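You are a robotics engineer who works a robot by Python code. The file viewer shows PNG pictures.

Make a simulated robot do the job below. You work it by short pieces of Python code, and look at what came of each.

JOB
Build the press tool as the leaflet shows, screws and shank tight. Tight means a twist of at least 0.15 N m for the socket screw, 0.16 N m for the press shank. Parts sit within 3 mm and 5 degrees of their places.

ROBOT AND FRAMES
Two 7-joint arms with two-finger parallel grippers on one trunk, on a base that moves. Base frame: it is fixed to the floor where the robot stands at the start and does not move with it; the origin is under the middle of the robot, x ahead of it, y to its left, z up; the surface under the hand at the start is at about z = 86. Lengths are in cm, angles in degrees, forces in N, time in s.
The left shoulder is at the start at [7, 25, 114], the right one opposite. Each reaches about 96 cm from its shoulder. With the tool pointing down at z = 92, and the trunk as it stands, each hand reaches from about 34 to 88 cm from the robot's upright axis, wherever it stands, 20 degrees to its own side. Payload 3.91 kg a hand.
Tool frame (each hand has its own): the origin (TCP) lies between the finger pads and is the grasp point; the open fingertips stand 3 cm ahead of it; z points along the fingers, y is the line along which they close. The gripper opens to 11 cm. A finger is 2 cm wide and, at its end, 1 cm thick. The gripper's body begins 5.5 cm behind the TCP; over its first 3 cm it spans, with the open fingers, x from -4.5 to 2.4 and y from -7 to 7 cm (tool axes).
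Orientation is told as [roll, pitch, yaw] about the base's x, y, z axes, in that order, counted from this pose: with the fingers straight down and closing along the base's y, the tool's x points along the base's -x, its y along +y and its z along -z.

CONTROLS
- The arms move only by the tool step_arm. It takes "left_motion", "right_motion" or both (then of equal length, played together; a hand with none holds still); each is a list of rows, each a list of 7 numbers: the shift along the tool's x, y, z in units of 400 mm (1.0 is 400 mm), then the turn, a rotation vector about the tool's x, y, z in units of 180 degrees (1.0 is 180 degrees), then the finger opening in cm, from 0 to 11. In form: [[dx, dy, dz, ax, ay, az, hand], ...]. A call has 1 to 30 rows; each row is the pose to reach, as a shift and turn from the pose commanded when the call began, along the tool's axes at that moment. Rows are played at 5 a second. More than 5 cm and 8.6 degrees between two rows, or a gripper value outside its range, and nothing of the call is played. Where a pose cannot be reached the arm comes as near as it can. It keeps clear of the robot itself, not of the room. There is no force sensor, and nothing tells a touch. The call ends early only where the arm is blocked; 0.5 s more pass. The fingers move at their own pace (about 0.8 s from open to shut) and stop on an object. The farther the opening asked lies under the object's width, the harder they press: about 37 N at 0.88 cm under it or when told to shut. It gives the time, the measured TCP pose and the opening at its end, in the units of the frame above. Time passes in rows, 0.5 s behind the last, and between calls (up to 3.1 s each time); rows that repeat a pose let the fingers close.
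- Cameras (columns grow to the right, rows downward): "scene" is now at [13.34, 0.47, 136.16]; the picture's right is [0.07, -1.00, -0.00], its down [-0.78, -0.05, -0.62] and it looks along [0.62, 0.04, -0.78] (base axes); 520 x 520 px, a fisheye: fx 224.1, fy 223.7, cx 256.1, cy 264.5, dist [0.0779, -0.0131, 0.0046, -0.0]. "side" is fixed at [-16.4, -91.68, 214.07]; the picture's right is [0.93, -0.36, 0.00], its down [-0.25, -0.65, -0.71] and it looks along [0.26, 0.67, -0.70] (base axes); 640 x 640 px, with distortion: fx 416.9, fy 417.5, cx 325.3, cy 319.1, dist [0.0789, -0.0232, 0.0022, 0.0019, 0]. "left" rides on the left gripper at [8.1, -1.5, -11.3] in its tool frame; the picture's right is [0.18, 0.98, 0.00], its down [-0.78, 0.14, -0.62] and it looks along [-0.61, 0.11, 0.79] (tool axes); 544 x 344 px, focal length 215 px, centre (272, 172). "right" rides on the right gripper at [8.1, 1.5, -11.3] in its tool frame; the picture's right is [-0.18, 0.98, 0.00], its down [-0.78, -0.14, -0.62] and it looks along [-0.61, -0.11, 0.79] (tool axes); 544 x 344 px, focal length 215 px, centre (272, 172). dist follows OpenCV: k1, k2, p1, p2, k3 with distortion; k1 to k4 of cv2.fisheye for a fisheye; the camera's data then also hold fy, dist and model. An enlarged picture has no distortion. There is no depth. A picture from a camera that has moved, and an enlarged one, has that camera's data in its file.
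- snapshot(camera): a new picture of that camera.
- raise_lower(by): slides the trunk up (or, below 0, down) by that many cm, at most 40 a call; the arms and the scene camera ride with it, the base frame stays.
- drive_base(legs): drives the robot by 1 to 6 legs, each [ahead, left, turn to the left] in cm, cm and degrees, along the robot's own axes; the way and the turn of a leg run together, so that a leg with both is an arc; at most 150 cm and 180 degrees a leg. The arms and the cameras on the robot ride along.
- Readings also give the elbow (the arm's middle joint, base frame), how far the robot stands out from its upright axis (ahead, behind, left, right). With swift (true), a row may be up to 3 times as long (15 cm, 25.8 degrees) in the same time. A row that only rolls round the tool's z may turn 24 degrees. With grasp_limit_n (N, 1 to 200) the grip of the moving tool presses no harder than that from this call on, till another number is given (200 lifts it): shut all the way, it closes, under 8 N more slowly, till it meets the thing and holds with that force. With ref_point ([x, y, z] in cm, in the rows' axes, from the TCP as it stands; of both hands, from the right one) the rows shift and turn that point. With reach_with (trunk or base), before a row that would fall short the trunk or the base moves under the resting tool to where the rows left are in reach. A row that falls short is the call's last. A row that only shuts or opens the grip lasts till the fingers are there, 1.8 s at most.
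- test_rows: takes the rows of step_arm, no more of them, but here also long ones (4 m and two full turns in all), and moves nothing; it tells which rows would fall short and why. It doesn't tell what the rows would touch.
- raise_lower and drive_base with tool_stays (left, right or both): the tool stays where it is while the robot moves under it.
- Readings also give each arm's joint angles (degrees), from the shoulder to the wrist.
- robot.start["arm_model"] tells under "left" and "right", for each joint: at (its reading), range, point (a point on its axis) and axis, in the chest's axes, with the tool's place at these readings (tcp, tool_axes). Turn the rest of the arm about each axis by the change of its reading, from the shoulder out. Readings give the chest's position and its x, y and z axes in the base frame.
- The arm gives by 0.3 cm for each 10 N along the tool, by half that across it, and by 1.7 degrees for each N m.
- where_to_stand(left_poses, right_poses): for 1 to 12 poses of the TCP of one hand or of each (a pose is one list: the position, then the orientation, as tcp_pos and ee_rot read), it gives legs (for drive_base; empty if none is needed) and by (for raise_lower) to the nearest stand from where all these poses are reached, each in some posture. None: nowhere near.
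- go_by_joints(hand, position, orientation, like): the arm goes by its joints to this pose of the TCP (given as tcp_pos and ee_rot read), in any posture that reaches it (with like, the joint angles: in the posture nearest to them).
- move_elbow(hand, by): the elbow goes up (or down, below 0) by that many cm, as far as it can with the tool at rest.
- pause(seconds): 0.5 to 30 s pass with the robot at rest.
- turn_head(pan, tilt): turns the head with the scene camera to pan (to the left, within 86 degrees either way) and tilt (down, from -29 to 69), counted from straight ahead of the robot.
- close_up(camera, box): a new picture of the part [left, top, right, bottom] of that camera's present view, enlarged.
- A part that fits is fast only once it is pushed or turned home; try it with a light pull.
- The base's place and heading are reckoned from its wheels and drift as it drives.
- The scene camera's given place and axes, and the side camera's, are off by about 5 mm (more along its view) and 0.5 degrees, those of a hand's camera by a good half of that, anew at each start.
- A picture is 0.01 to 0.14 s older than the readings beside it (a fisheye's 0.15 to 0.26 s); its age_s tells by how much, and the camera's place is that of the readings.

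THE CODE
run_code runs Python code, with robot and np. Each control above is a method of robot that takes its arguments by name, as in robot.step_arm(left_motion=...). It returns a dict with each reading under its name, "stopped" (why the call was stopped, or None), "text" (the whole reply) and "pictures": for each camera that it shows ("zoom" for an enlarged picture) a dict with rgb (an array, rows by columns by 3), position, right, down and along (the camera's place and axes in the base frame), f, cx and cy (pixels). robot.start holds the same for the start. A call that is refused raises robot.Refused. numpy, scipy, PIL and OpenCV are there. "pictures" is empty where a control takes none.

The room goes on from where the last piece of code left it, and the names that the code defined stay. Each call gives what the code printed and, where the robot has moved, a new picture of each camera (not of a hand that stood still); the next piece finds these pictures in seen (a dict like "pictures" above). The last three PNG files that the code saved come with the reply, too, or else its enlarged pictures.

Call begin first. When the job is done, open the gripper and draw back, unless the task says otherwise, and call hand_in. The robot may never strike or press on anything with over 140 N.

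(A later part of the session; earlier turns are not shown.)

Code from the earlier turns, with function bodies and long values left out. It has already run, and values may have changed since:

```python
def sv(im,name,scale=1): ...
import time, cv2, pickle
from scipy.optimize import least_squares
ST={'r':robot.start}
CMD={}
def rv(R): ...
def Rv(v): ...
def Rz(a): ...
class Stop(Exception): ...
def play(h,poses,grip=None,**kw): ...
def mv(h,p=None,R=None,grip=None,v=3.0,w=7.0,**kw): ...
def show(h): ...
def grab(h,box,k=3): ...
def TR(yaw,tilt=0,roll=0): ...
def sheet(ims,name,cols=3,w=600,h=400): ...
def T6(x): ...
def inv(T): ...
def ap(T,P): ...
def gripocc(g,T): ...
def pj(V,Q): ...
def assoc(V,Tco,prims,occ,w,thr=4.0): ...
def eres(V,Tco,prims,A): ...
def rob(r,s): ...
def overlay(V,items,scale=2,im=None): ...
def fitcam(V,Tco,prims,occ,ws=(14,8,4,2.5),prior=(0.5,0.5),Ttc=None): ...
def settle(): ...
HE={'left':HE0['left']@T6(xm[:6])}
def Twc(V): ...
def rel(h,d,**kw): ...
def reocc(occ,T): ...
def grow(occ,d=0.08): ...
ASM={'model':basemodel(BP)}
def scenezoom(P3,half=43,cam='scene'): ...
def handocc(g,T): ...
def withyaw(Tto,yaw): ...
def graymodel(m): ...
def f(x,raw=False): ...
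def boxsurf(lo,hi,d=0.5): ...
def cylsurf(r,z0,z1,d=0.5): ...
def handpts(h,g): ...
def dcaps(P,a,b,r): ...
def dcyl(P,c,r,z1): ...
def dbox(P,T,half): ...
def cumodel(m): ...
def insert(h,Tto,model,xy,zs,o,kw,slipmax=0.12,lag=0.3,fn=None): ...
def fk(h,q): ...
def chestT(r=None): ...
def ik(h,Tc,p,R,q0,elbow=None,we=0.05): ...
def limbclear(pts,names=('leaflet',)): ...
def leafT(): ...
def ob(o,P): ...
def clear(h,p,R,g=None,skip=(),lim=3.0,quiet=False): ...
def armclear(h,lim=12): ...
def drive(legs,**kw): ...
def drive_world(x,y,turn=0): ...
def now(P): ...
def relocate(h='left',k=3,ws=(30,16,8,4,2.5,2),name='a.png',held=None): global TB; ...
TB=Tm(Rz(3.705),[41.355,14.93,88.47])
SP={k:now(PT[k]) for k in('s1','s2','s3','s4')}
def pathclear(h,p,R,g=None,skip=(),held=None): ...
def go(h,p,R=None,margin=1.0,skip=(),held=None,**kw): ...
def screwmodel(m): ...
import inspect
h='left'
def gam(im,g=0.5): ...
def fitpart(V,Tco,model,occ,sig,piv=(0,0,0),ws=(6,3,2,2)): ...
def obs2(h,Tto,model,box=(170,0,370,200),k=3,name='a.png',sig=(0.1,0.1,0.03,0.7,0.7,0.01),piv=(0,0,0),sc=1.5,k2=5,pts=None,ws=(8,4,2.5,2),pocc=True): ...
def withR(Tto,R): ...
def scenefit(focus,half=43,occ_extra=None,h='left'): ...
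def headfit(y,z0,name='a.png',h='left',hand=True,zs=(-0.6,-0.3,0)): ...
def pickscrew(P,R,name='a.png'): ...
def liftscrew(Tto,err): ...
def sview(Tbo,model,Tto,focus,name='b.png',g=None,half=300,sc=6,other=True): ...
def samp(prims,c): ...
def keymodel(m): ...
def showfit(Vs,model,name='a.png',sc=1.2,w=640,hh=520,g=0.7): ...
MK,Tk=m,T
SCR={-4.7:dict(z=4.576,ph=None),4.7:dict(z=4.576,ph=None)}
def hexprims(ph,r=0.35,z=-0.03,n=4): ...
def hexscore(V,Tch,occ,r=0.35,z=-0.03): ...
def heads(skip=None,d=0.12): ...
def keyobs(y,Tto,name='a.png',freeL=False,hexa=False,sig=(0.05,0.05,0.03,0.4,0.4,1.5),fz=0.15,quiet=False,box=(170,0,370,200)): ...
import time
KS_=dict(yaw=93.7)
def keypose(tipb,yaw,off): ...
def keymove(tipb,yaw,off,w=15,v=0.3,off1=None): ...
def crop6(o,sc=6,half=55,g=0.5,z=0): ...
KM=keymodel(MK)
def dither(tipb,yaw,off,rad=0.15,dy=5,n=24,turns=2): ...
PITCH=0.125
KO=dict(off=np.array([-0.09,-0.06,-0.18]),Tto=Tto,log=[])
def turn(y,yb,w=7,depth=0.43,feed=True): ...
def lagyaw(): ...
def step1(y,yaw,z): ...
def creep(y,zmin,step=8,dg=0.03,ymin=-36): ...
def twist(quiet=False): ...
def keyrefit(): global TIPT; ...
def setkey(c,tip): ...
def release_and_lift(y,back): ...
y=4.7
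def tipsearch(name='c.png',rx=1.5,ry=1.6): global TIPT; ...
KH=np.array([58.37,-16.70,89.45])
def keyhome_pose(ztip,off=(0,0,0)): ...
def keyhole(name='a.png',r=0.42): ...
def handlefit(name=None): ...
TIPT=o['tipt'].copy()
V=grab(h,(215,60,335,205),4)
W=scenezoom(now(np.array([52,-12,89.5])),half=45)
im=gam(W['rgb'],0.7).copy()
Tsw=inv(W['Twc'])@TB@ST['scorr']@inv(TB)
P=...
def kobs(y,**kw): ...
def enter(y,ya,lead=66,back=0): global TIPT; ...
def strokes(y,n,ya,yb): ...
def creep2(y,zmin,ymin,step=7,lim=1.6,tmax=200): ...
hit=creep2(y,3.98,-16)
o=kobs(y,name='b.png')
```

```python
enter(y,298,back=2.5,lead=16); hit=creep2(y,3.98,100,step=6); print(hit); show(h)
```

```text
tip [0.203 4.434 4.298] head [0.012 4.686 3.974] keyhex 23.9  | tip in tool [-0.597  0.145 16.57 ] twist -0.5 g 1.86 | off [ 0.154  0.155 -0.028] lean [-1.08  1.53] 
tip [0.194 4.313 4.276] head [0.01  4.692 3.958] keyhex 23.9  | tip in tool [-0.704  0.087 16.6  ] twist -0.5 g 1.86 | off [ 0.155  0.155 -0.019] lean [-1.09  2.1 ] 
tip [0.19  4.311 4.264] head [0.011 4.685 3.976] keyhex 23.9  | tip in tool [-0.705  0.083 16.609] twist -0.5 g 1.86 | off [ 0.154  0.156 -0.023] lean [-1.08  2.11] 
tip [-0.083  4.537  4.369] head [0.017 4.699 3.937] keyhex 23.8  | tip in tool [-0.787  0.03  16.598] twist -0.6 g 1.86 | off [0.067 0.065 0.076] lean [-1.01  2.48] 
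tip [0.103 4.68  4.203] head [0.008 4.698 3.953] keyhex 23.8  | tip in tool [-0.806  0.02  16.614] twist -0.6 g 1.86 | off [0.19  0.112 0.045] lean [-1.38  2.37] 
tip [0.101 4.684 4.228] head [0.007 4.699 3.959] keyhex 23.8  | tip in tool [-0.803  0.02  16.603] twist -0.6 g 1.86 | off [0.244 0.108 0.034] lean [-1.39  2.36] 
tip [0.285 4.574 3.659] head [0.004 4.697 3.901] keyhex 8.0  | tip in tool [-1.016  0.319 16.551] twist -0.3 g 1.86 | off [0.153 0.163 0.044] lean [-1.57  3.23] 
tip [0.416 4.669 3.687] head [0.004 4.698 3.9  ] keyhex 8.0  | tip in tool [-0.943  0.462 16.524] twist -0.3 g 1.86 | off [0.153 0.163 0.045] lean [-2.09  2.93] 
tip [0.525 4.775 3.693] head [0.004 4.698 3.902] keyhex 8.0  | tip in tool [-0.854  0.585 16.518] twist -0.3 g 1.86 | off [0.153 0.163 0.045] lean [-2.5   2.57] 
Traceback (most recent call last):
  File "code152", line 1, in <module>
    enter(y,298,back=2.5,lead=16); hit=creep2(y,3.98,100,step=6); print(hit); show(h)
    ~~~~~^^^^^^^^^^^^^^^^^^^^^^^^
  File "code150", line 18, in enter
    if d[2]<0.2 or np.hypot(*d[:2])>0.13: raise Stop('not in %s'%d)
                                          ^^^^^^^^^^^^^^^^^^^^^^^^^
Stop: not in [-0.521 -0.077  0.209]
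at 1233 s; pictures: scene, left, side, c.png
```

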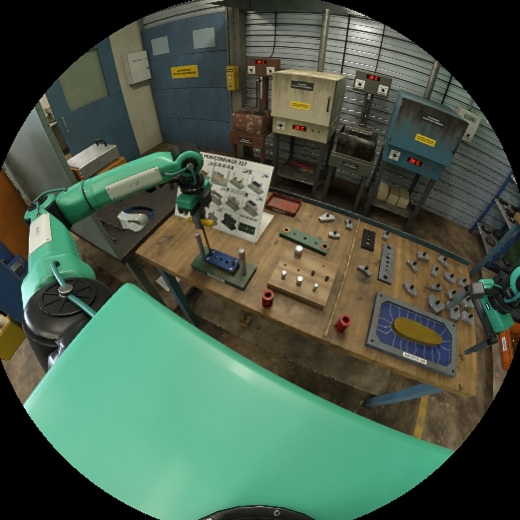

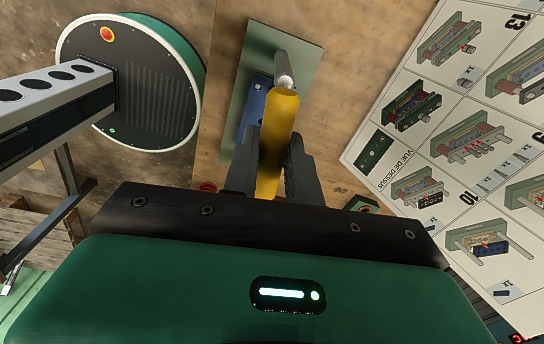

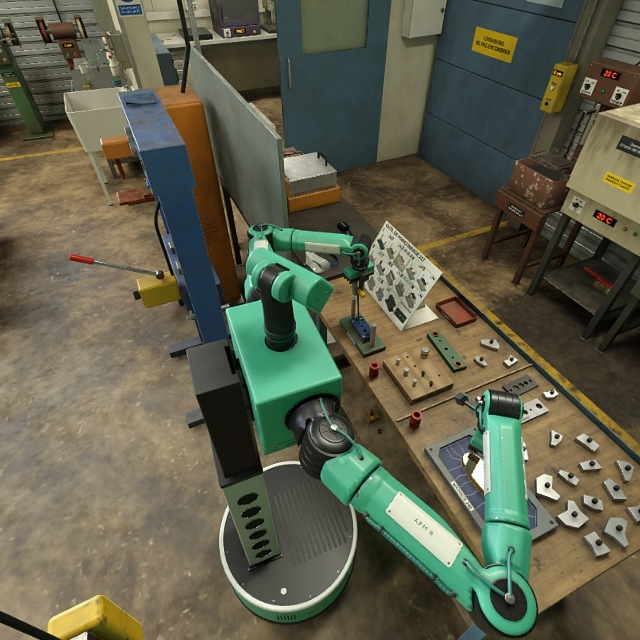

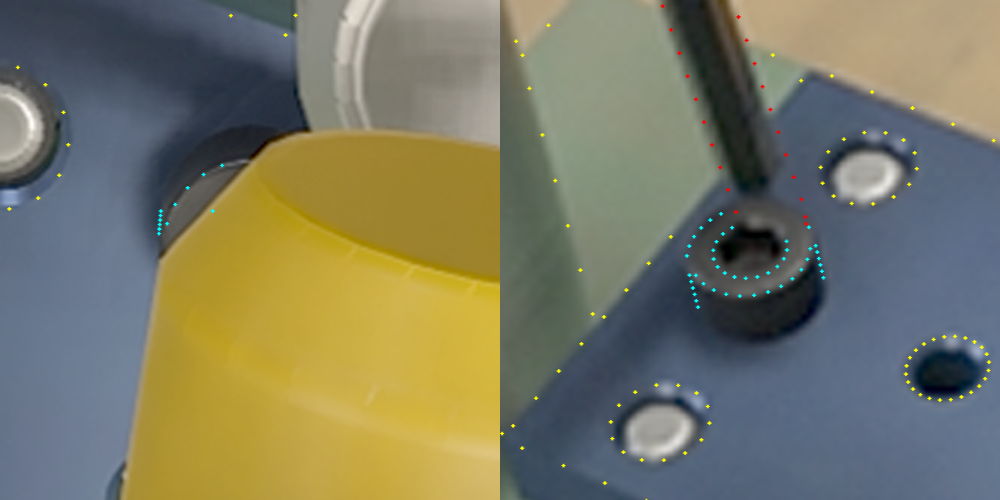

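```python
rel(h,[0,0,2.5],v=0.25); settle(); show(h)
def keyshot():
    V=grab(h,(170,0,370,200),3); bm=ASM['model']; Tp=inv(Twc(V))@TB
    Tcb,e2,n2,_=fitcam(V,Tp,bm[0],bm[1]+heads()+grow(reocc(KM[1],inv(inv(HE[h])@KO['Tto'])@Tp),0.5),ws=(8,4,2),prior=(0.3,0.05),Ttc=HE[h])
    Tbt=inv(HE[h]@Tcb); tb=ap(Tbt,[0,0,16]); W=scenefit([0,tb[1]/2,min(tb[2]+2,9)],occ_extra=heads()+grow(reocc(KM[1],inv(Tbt@KO['Tto'])),0.6))
    return dict(V=V,W=W,Tst=W['Tsb']@Tbt,Tbt=Tbt)
def keysolve(S,name='a.png',rng=1.6):
    H=HE[h]; g=S[0]['V']['g']; T0=KO['Tto']
    def items(T):
        it=[]
        for s in S:
            it.append((s['W'],s['Tst']@T,KM[0],KM[1]+handocc(g,T)+reocc(ASM['model'][1],s['Tbt']@T))); it.append((s['V'],inv(H)@T,KM[0],KM[1]+gripocc(g,T)))
        return it
    def score(T,w=2):
        sc=0
        for v,Tc,pr,oc in items(T)[::2]:
            A=assoc(v,Tc,pr[1:],oc,w,3)
            if len(A['k']): sc+=(np.exp(-(eres(v,Tc,pr[1:],A)/1.2)**2)*A['wt']).sum()
        return sc
    c=T0[:3,3]; out=[]
    for tx in np.arange(-rng,rng+.01,0.16):
        for ty in np.arange(-rng,rng+.01,0.16):
            setkey(c,c+[tx,ty,15.3]); out.append((score(KO['Tto']),tx,ty))
    out.sort(reverse=True); print(np.array(out[:3])); setkey(c,c+[out[0][1],out[0][2],15.3]); T1=KO['Tto']; x=np.zeros(6)
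    for w in (10,6,4,2.5,2):
        it=items(T1@T6(x)); As=[assoc(v,t,pr,oc,w,3) for v,t,pr,oc in it]; PP=[samp(i[2],inv(i[1])[:3,3])[0][A['k']] for i,A in zip(it,As)]; M=[i[1]@inv(T1@T6(x)) for i in it]
        res=lambda x:[((pj(i[0],ap(m@T1@T6(x),p))-A['x'])*A['n']).sum(1) for i,m,p,A in zip(it,M,PP,As)]
        x=least_squares(lambda x:np.r_[np.concatenate([rob(r,max(.4,w/5))*A['wt'] for r,A in zip(res(x),As)]),x/[.3,.1,.5,1,1,1]],x).x
    KO['Tto']=T1@T6(x); print(['%.2f/%d'%(np.median(abs(r)),len(r)) for r in res(x)],'handle',KO['Tto'][:3,3],'tip',ap(KO['Tto'],[0,0,-15.33]))
    it=items(KO['Tto']); sheet([overlay(dict(v,rgb=gam(v['rgb'],0.7)),[(t,pr,oc)],1.6) for v,t,pr,oc in it[::2]+it[1:2]],name,3,660,660)
S=[keyshot()]; TIPT=np.array([0,0,16.5]); c=CMD[h][0].copy(); mv(h,R=TR(282-90),w=7); KS_['yaw']=192; settle(); S.append(keyshot())
setkey(np.array([0,-0.02,1.2]),np.array([-0.5,0,16.5])); keysolve(S)
```

```text
left t 1235.7 p [ 40.92  20.42 111.17] rpy [-0.2, 0.1, -77.9] g 1.86 | m-c [0.285 0.078 0.034] [0.06 0.22 0.1 ] | q [62.8, 78.1, -58.8, 115.4, -93.0, 96.5, 137.5] el [9.47, 40.04, 126.08] chest [-6.27, -23.73, 129.95]
scene base 0.28/385
scene base 0.29/384
[[108.623  -0.32    1.28 ]
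 [ 95.768  -0.48    1.12 ]
 [ 89.568  -0.16    1.44 ]]
['0.51/144', '0.61/57', '0.52/133', '0.50/57'] handle [-0.077  0.002  1.509] tip [-0.311  1.217 16.789]
at 1239 s; pictures: scene, left, side, a.png
```

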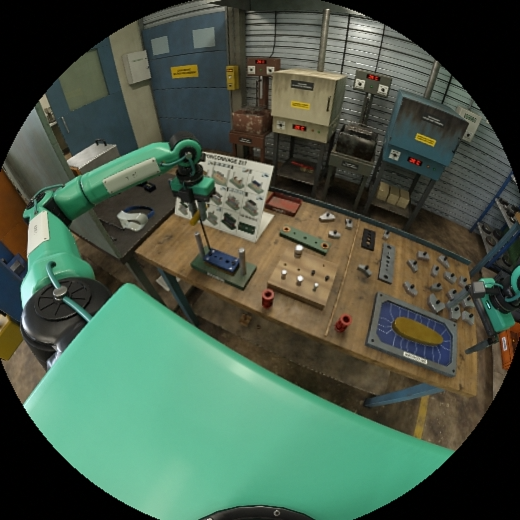

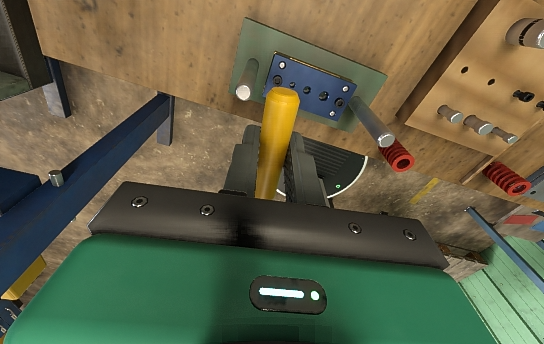

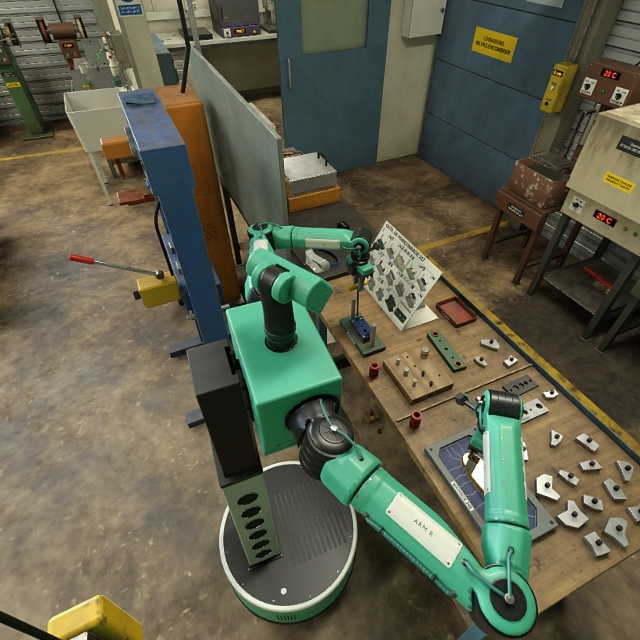

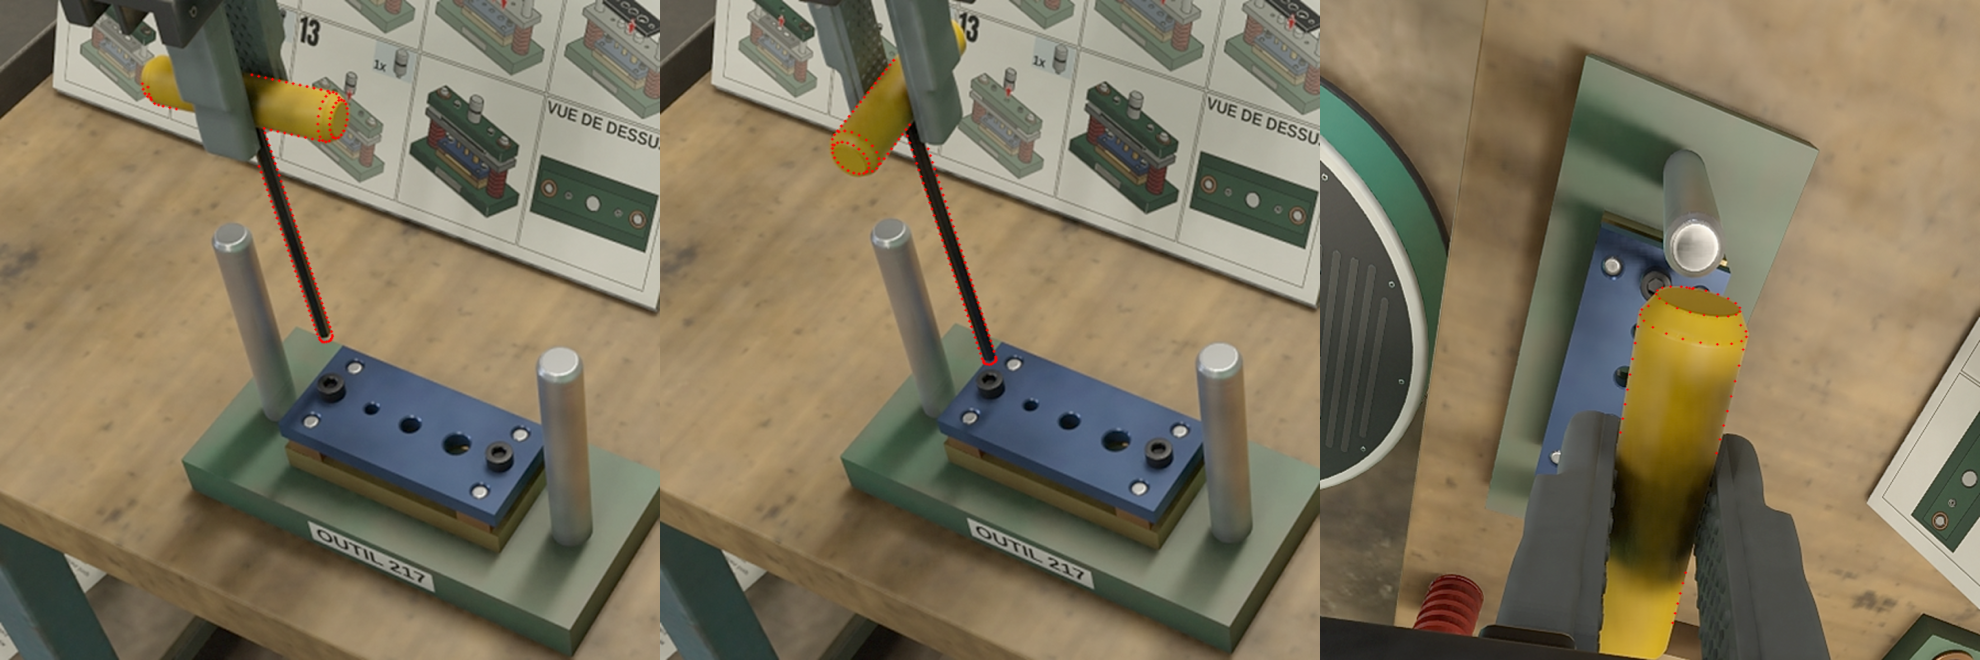

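```python
def keyR(yaw): return Rz(yaw)@KO['Rk'].T
def keyset():
    global TIPT
    TIPT=ap(KO['Tto'],[0,0,-MK['L']]); KO['Rk']=KO['Tto'][:3,:3].copy()
def keymove(tipb,yaw,off,w=7,v=0.3):
    y0=KS_['yaw']; t0=CMD[h][0]+CMD[h][1]@TIPT; t1=ap(TB,tipb)-np.array(off); d0=rv(CMD[h][1]@keyR(y0).T); w=min(w,7.5)
    n=max(1,int(np.ceil(max((abs(yaw-y0)+3*np.linalg.norm(d0))/w,np.linalg.norm(t1-t0)/v)))); P=[]
    for s in np.arange(1,n+1)/n:
        R=Rv(d0*(1-s))@keyR(y0+(yaw-y0)*s); P.append((t0+(t1-t0)*s-R@TIPT,R))
    m=min(30,max(1,int(170//max(abs(yaw-y0)/n,1e-3))))
    for i in range(0,n,m): play(h,P[i:i+m]); KS_['yaw']=y0+(yaw-y0)*min(n,i+m)/n
    settle()
def step1(y,yaw,z):
    R=keyR(yaw); play(h,[(ap(TB,[*SCR[y]['c'],z])-KO['off']-R@TIPT,R)]); KS_['yaw']=yaw
    return ST['r'][h+'_grip_width'],lagyaw()
keyset(); SCR[y]['z']=4.0; SCR[y]['c']=np.array([0.012,4.688]); KO['off']=np.array([0.15,0.11,0.0])
for yaw in (110,20):
    keymove([*SCR[y]['c'],5.8],yaw,KO['off']); S.append(keyshot())
keysolve(S[1:],rng=0.0) if False else None
src=inspect.getsource(keysolve).replace("c=T0[:3,3]; out=[]","c=T0[:3,3]; out=[]; d0=ap(T0,[0,0,-15.33])-c").replace("c+[tx,ty,15.3]","c+d0+[tx,ty,0]").replace("c+[out[0][1],out[0][2],15.3]","c+d0+[out[0][1],out[0][2],0]"); exec(src)
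keysolve(S,rng=0.16); keyset()
```

```text
scene base 0.29/384
scene base 0.26/387
[[211.162   0.      0.   ]
 [193.942  -0.16    0.16 ]
 [188.599   0.      0.16 ]]
['0.50/143', '0.46/56', '0.74/126', '0.61/56', '0.50/134', '0.87/54', '0.52/144', '0.58/57'] handle [-0.072  0.008  1.495] tip [-0.317  1.289 16.77 ]
at 1246 s; pictures: scene, left, side, a.png
```

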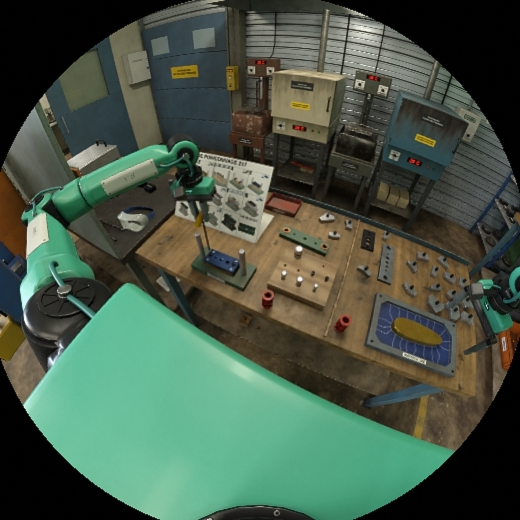

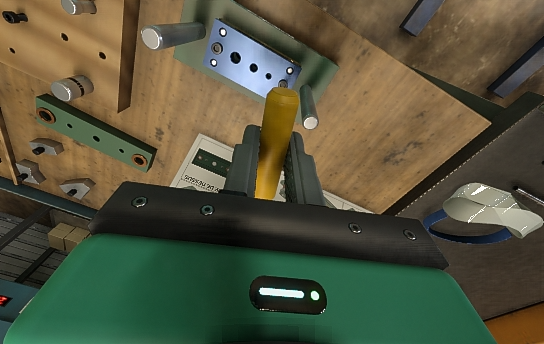

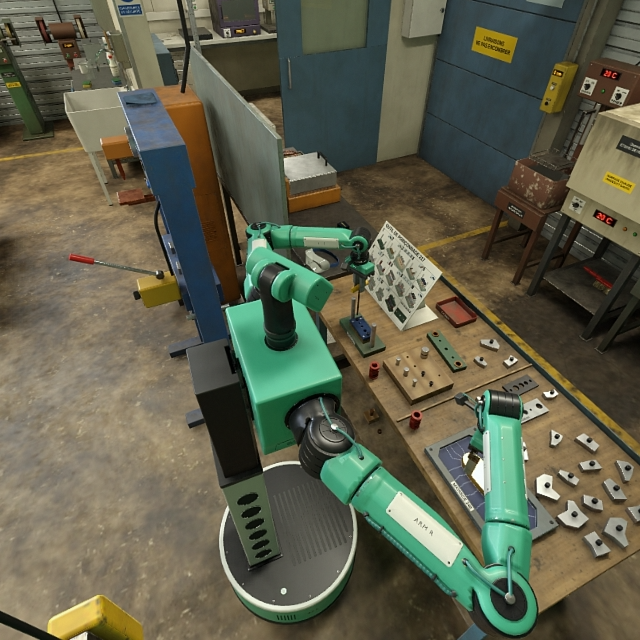

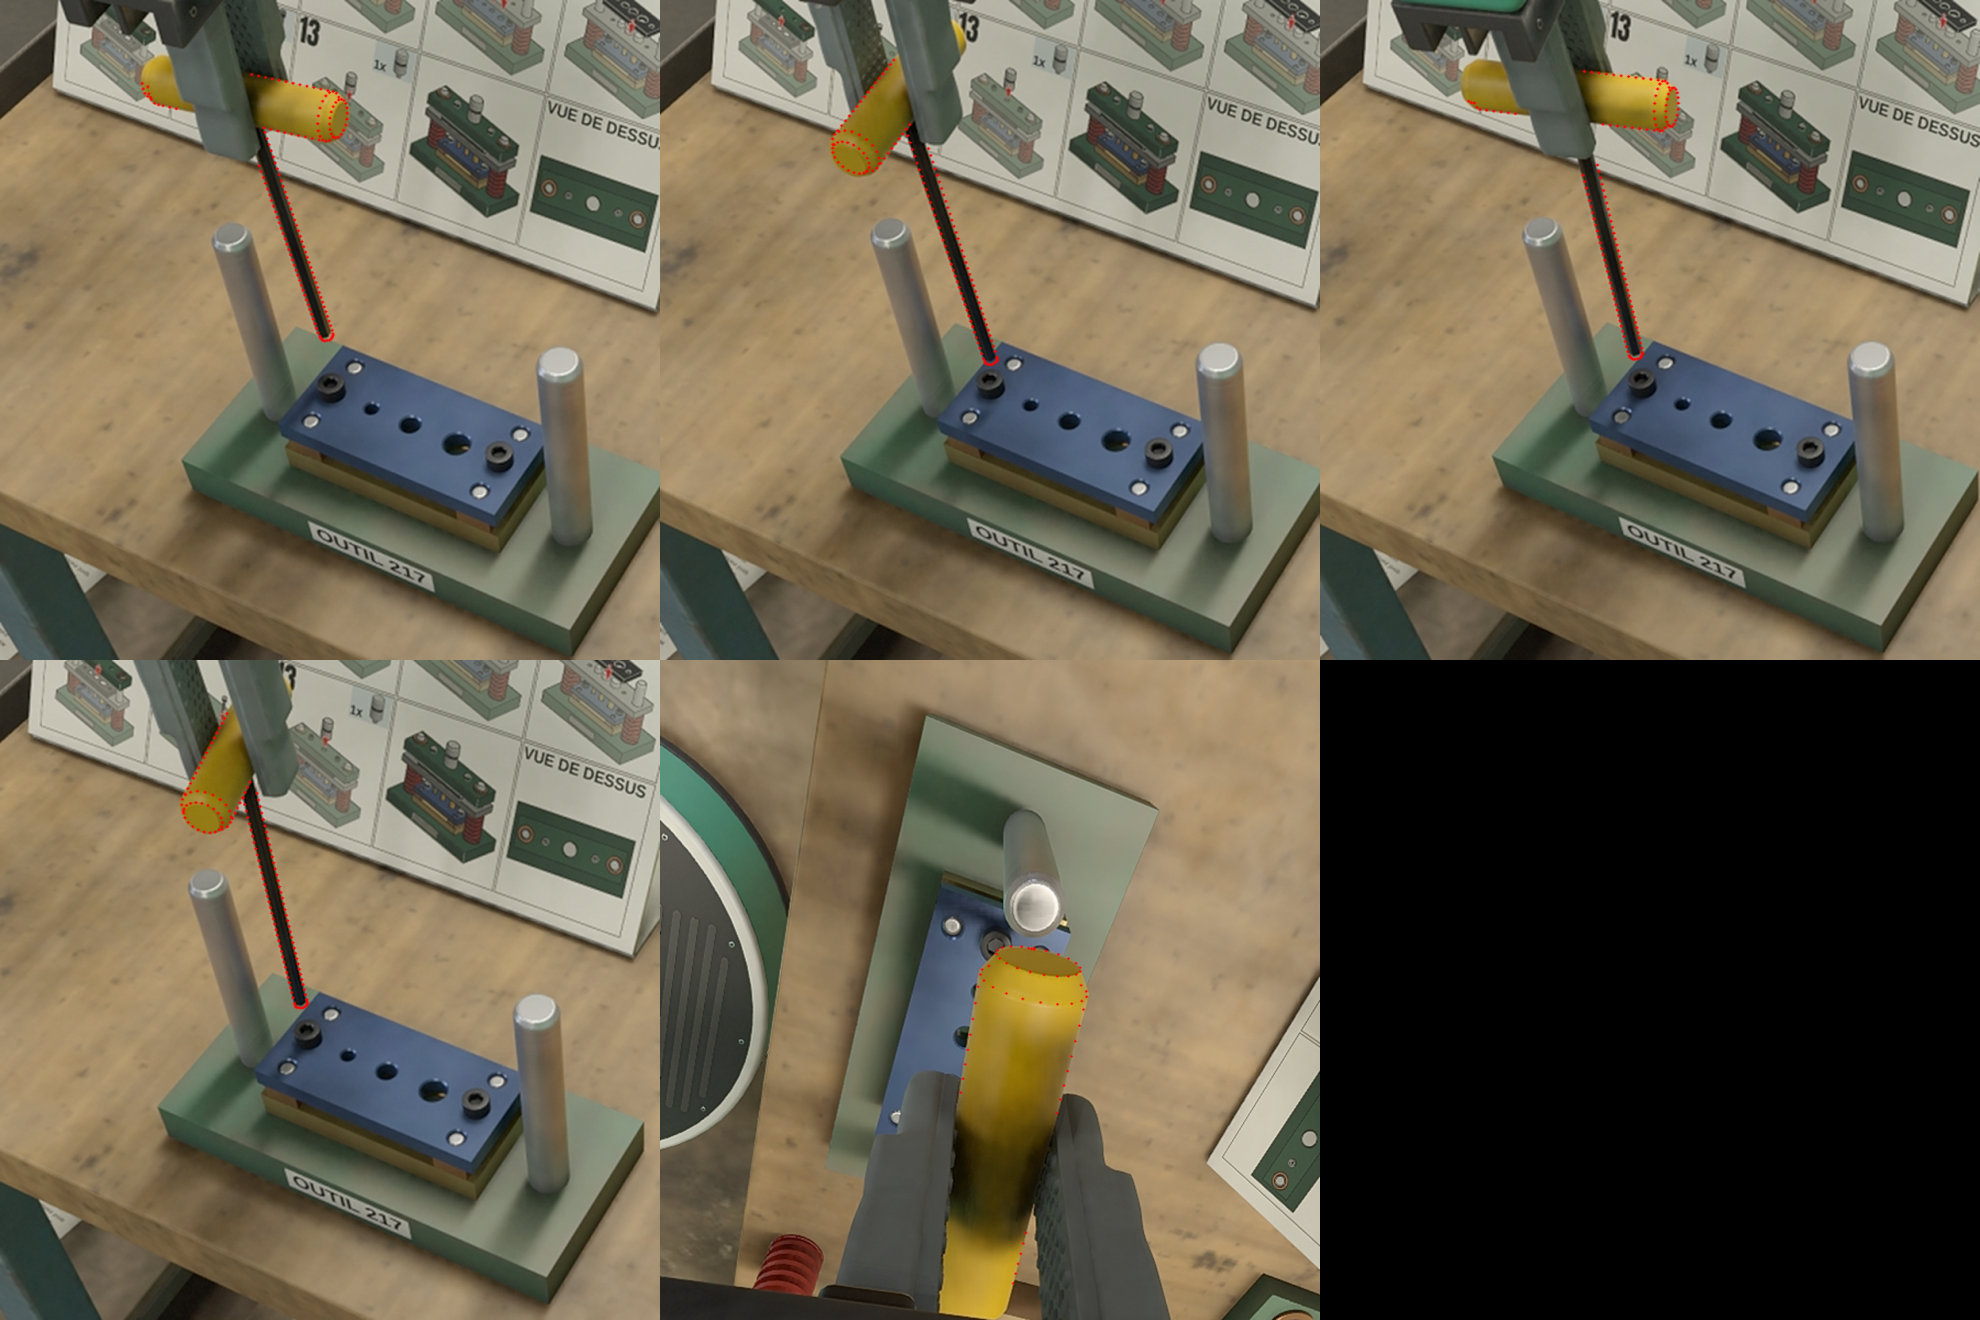

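```python
def kfix(y,name='a.png'):
    o=keyobs(y,KO['Tto'],sig=(0.01,0.01,0.01,0.1,0.1,0.5),fz=0.02,name=name); KO['o']=o
    o['off']=ap(TB,o['tip'])-(CMD[h][0]+CMD[h][1]@TIPT); return o
keymove([*SCR[y]['c'],5.8],238,KO['off']); keymove([*SCR[y]['c'],4.4],238,KO['off'],v=0.2)
for i in range(3):
    o=kfix(y); KO['off']=0.4*KO['off']+0.6*o['off']
    if np.hypot(*(o['tip']-o['head'])[:2])<0.06: break
    keymove([*SCR[y]['c'],4.3],238,KO['off'],v=0.1)
```

```text
0.35/253 0.30/53 1.44/4 0.26/12 0.28/394 0.54/74 0.44/49
tip [0.061 4.652 4.549] head [0.008 4.685 3.994] keyhex 24.1  | tip in tool [-0.304  1.288 16.771] twist 0.0 g 1.86 | off [0.196 0.065 0.15 ] lean [ 0.03 -0.11] 
0.37/250 0.37/52 1.59/3 0.31/12 0.27/393 0.56/75 0.36/45
tip [0.018 4.589 4.267] head [0.012 4.687 3.995] keyhex 24.1  | tip in tool [-0.304  1.286 16.771] twist 0.1 g 1.86 | off [ 0.189 -0.021  0.057] lean [ 0.08 -0.09] 
0.38/253 0.40/54 1.42/4 0.34/6 0.29/392 0.58/75 0.37/46
tip [0.094 4.711 4.254] head [0.01  4.688 3.994] keyhex 24.1  | tip in tool [-0.299  1.288 16.77 ] twist 0.1 g 1.86 | off [0.26  0.044 0.024] lean [ 0.05 -0.14]
at 1259 s; pictures: scene, left, side, a.png
```

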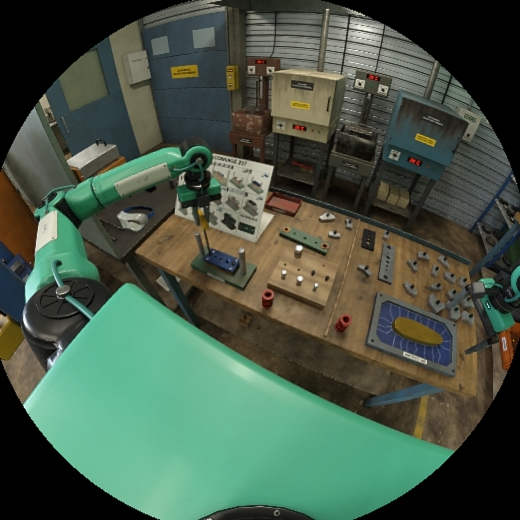

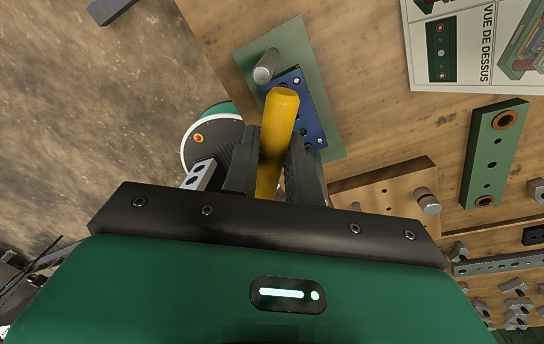

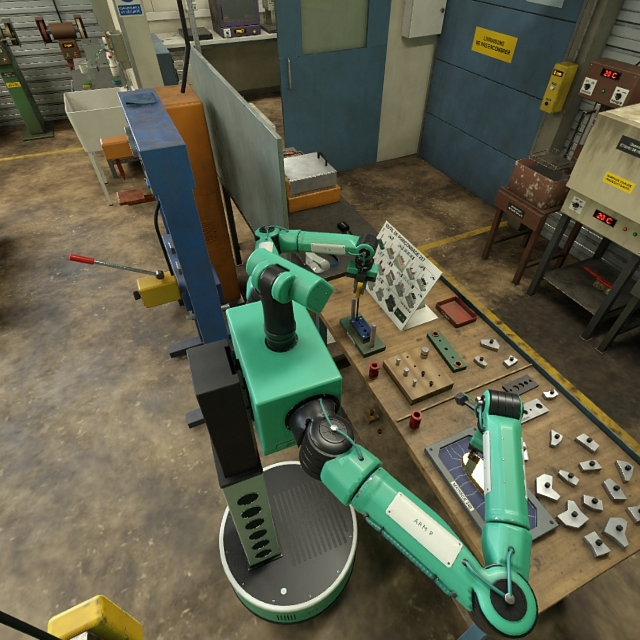

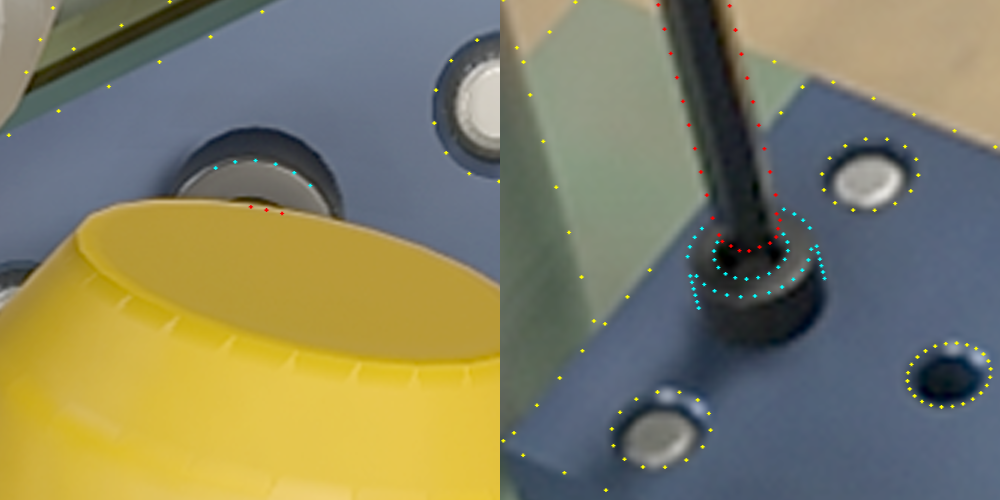

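```python
keymove([*SCR[y]['c'],3.80],238,KO['off'],v=0.08); o=kfix(y); a=o['im']
ims=[a]
if np.hypot(*(o['tip']-o['head'])[:2])<0.1:
    keymove([*SCR[y]['c'],3.66],221,KO['off'],w=2.5); o=kfix(y); ims.append(o['im']); show(h)
sheet(ims,'b.png',2,950,480)
```

```text
0.36/246 0.46/55 1.61/3 0.25/4 0.28/394 0.32/74 0.20/43
tip [0.046 4.718 3.843] head [0.007 4.69  3.995] keyhex 24.1  | tip in tool [-0.304  1.294 16.77 ] twist 0.0 g 1.86 | off [0.257 0.073 0.086] lean [ 0.02 -0.1 ] 
0.31/320 0.32/54 0.00/0 0.15/4 0.29/390 0.26/62 0.31/51
tip [-0.026  4.674  3.741] head [0.005 4.688 4.001] keyhex 7.5  | tip in tool [-0.314  1.305 16.768] twist 0.2 g 1.86 | off [0.187 0.043 0.123] lean [ 0.01 -0.15] 
left t 1263.6 p [ 41.03  19.51 108.99] rpy [-4.9, 1.0, -139.1] g 1.86 | m-c [ 0.123 -0.057  0.08 ] [0.14 0.01 0.06] | q [62.6, 74.8, -61.0, 115.4, -97.3, 99.7, 79.1] el [11.82, 39.61, 124.76] chest [-6.36, -23.88, 129.7]
at 1264 s; pictures: scene, left, side, a.png, b.png
```

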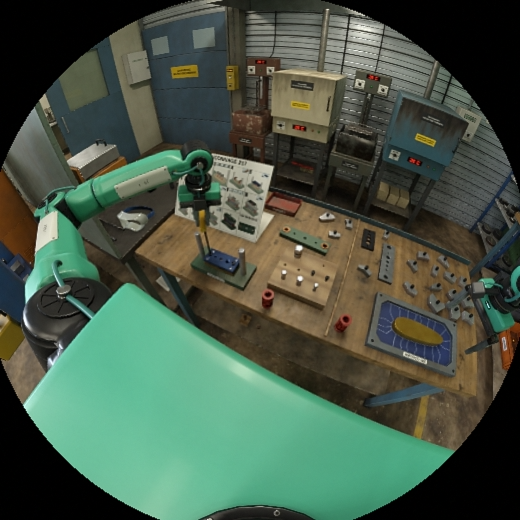

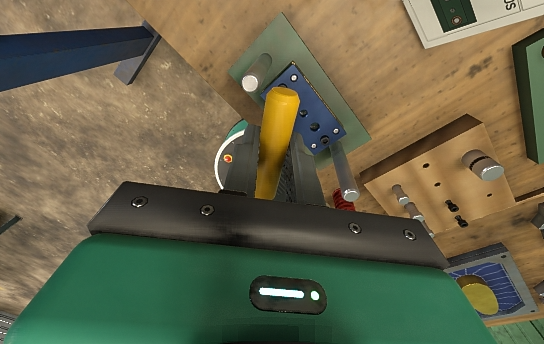

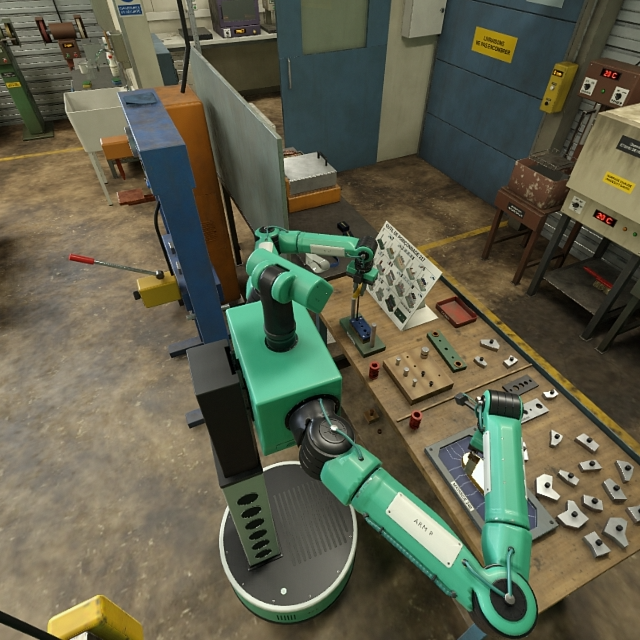

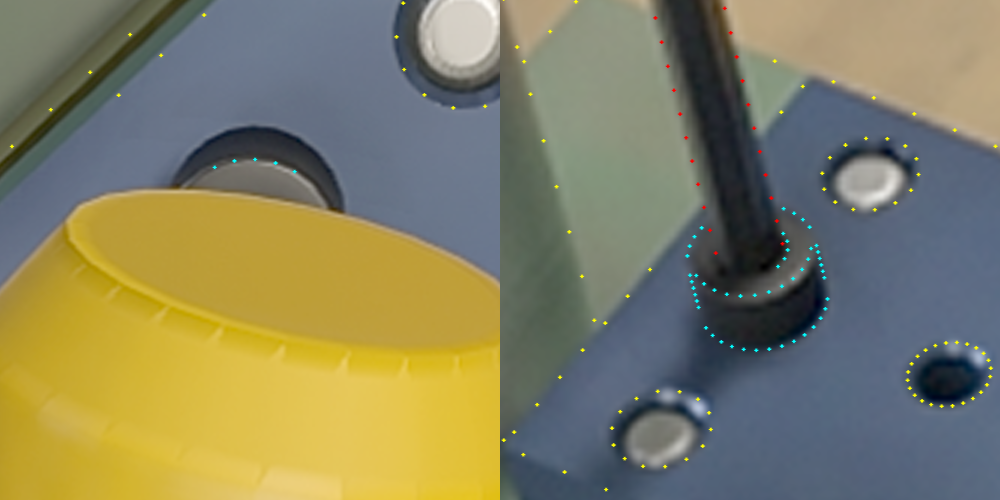

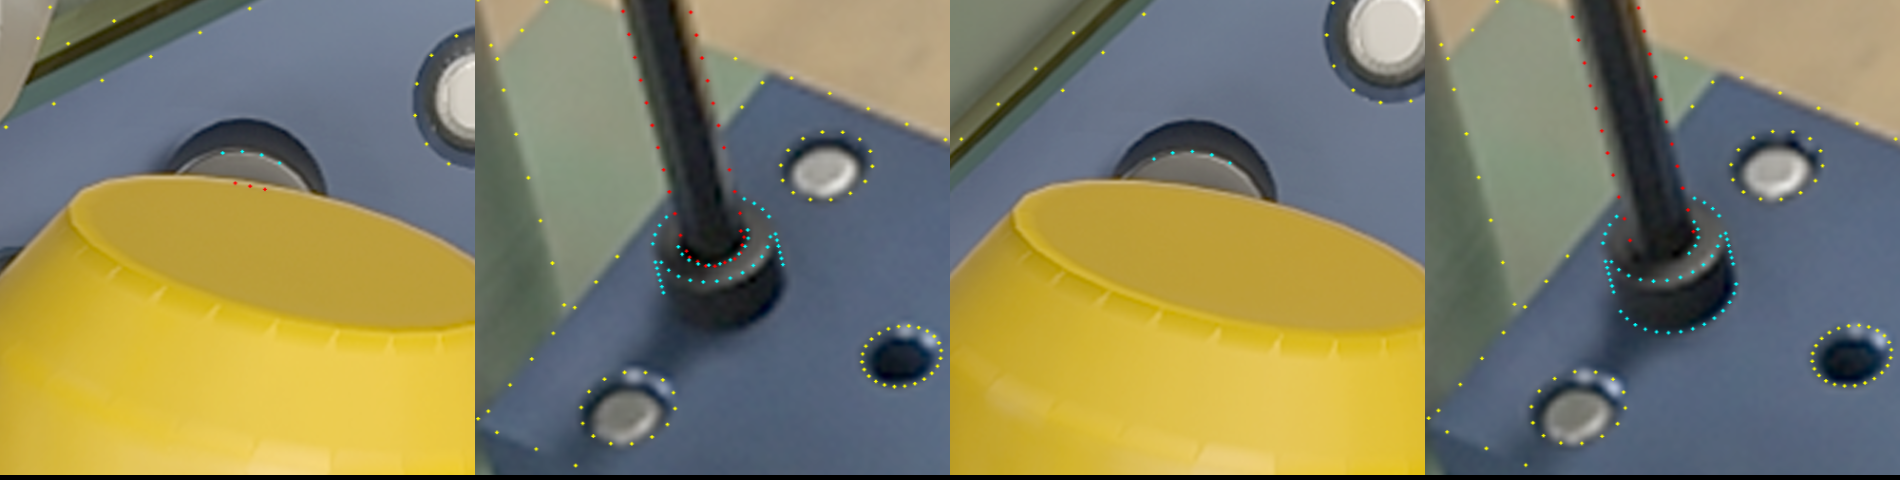

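```python
keymove([*SCR[y]['c'],3.5],221,KO['off'],v=0.08); o=kfix(y); show(h)
if o['tip'][2]<3.68:
    SCR[y]['z']=3.94; print(twist()[0]); hit=creep2(y,3.92,110,step=6,lim=1.7); print(hit); show(h)
```

```text
0.30/327 0.36/53 0.00/0 0.13/4 0.26/391 0.26/62 0.42/37
tip [-0.027  4.675  3.739] head [0.006 4.686 3.998] keyhex 7.4  | tip in tool [-0.314  1.304 16.768] twist 0.2 g 1.86 | off [0.186 0.042 0.281] lean [ 0.01 -0.02] 
left t 1264.8 p [ 41.02  19.55 108.99] rpy [-4.8, 0.9, -139.2] g 1.86 | m-c [ 0.113 -0.017  0.24 ] [-0.    0.02 -0.04] | q [62.5, 74.9, -61.0, 115.3, -97.2, 99.6, 78.9] el [11.82, 39.61, 124.76] chest [-6.39, -23.91, 129.7]
at 1265 s; pictures: scene, side, a.png
```

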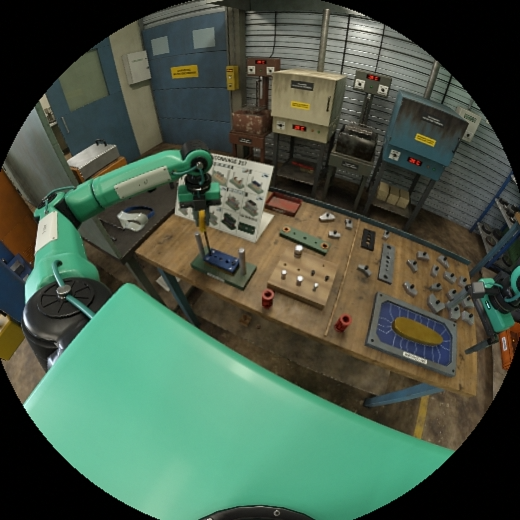

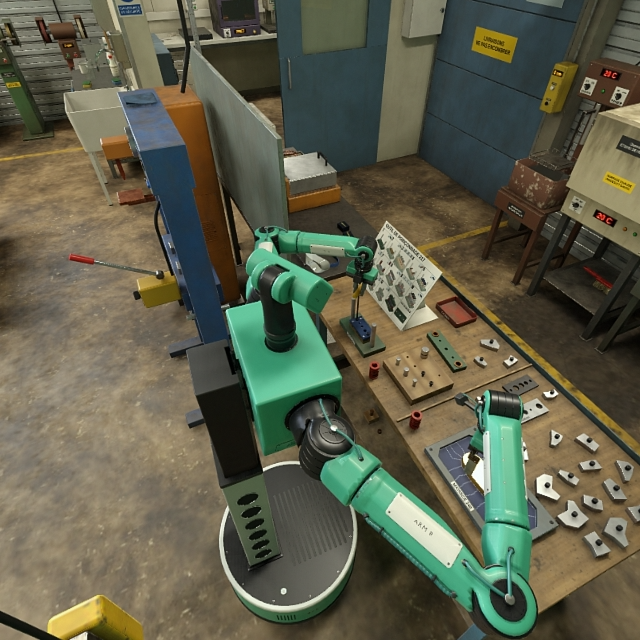

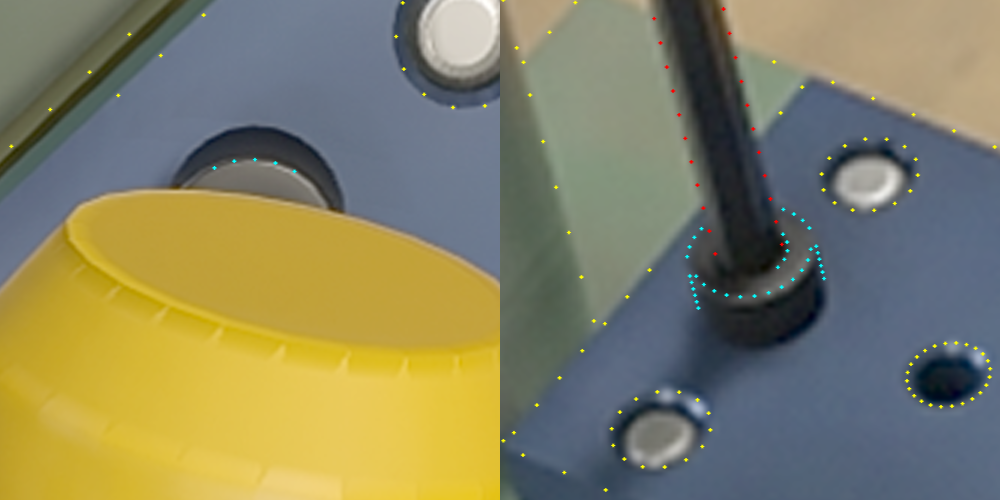

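```python
SCR[y]['z']=3.97; print(twist()[0]); hit=creep2(y,3.96,110,step=6,lim=1.7); print(hit); show(h); o=kfix(y,'b.png')
```

```text
yaw 221 twist 0.02 (0.39/54) [-0.04   0.007  1.389] g 1.86 lag -0.04
0.024344461181010437
[(215, 0.06, 1.86, -0.0), (209, 0.06, 1.86, -0.0), (203, -0.01, 1.86, -0.0), (197, -0.19, 1.86, -0.0), (191, -0.11, 1.86, -0.0), (185, -0.19, 1.86, -0.1), (179, -0.05, 1.86, 0.1), (173, 0.12, 1.86, 0.1), (167, 0.02, 1.86, 0.3), (161, -0.01, 1.86, -0.0), (155, -0.15, 1.86, -0.0), (149, 0.04, 1.86, 0.4), (143, 0.06, 1.86, 0.3), (137, 0.35, 1.86, 0.2), (131, 0.03, 1.86, 0.2), (125, 0.17, 1.86, 0.4), (119, 0.27, 1.86, 0.2), (113, 0.33, 1.86, 0.6), (110, 0.36, 1.86, -0.0)]
False
left t 1276.4 p [ 40.83  19.5  108.79] rpy [-4.6, 0.8, 109.8] g 1.86 | m-c [ 0.129 -0.038 -0.03 ] [ 0.04  0.22 -0.04] | q [59.3, 79.5, -59.9, 118.7, -98.4, 89.1, -32.7] el [8.51, 40.11, 126.42] chest [-6.28, -23.74, 130.3]
0.10/206 0.54/52 0.00/0 1.29/4 0.25/412 0.41/64 0.35/42
tip [-0.02   4.729  3.538] head [0.009 4.682 3.966] keyhex 16.4  | tip in tool [-0.306  1.282 16.77 ] twist 0.2 g 1.86 | off [0.192 0.096 0.01 ] lean [ 0.09 -0.04]
at 1276 s; pictures: scene, left, side, a.png, b.png
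```

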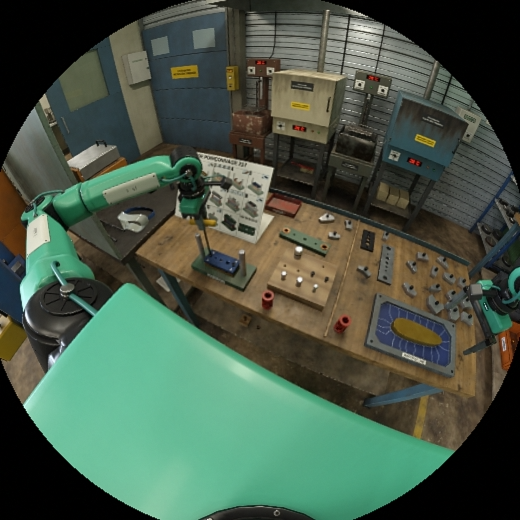

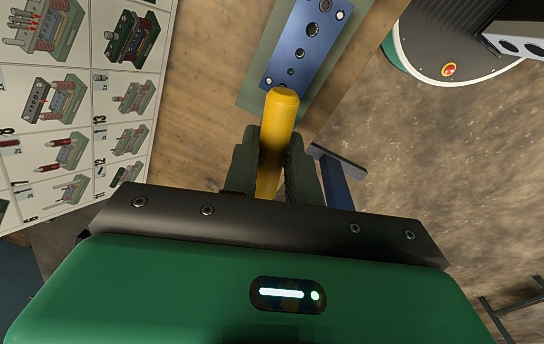

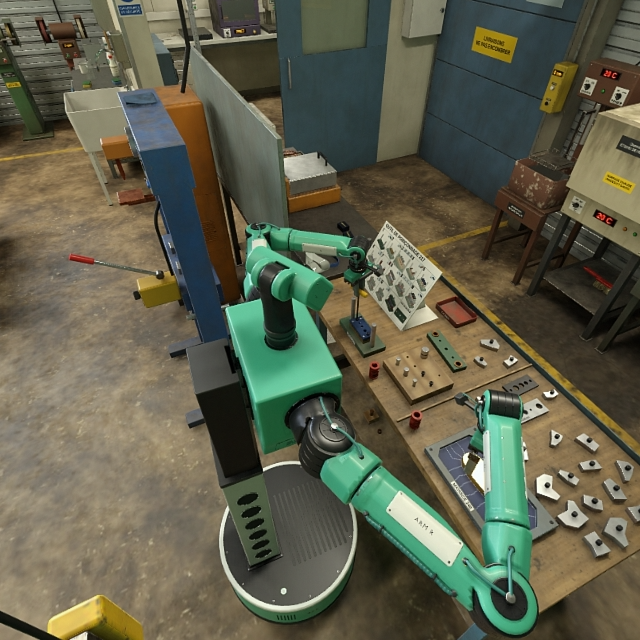

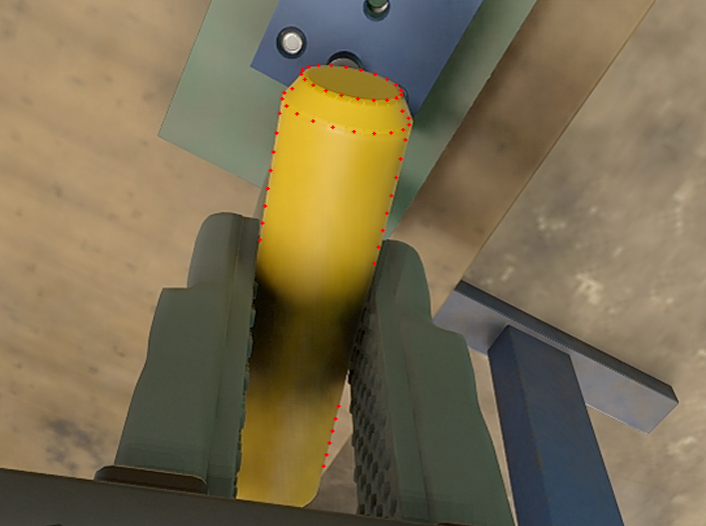

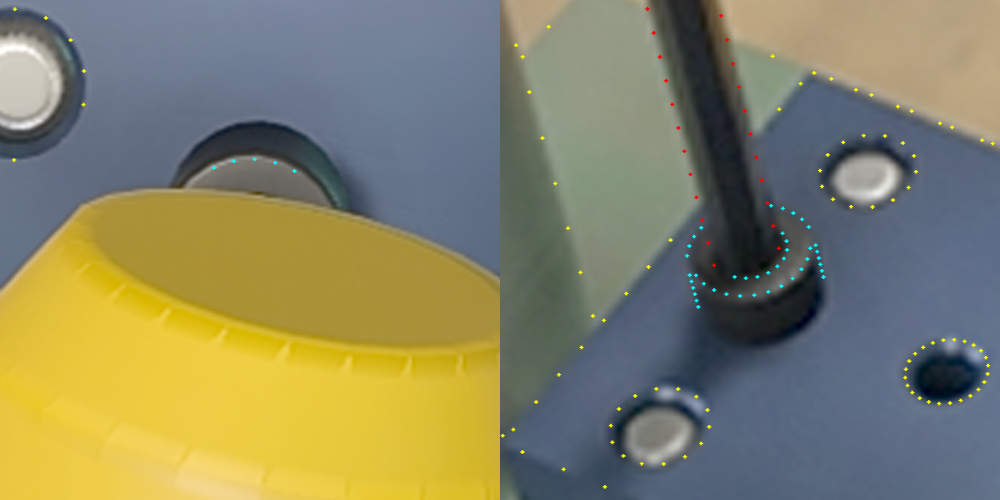

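```python
hit=creep2(y,3.95,20,step=5,lim=1.7); print(hit); show(h); o=kfix(y,'b.png'); print(o['byaw'])
```

```text
[(105, -0.01, 1.86, 0.2), (100, 0.03, 1.86, 0.1), (95, 0.17, 1.86, 0.1), (90, 0.21, 1.86, 0.3), (85, 0.63, 1.86, 0.2), (81, 0.37, 1.86, 0.2), (76, 0.56, 1.86, 0.1), (72, 0.61, 1.86, 0.2), (68, 0.65, 1.86, 0.2), (64, 0.61, 1.86, 0.4), (60, 0.65, 1.86, 0.3), (56, 0.79, 1.86, 0.5), (52, 0.92, 1.87, 0.4), (48, 1.9, 1.91, 1.1)]
True
left t 1284.4 p [ 40.95  19.8  108.85] rpy [-4.9, 1.2, 48.9] g 1.91 | m-c [0.275 0.134 0.04 ] [-0.28  0.11  1.06] | q [58.0, 80.2, -58.5, 116.2, -93.0, 87.4, -96.8] el [7.84, 40.17, 126.62] chest [-6.27, -23.74, 130.29]
0.16/252 0.95/54 0.00/0 0.14/2 0.26/412 0.26/61 0.35/42
tip [0.008 4.714 3.531] head [0.    4.685 3.964] keyhex 16.4  | tip in tool [-0.314  1.276 16.772] twist 1.1 g 1.91 | off [0.224 0.085 0.015] lean [0.12 0.33] 
3.6765363013367134
at 1284 s; pictures: scene, left, side, a.png, b.png
```

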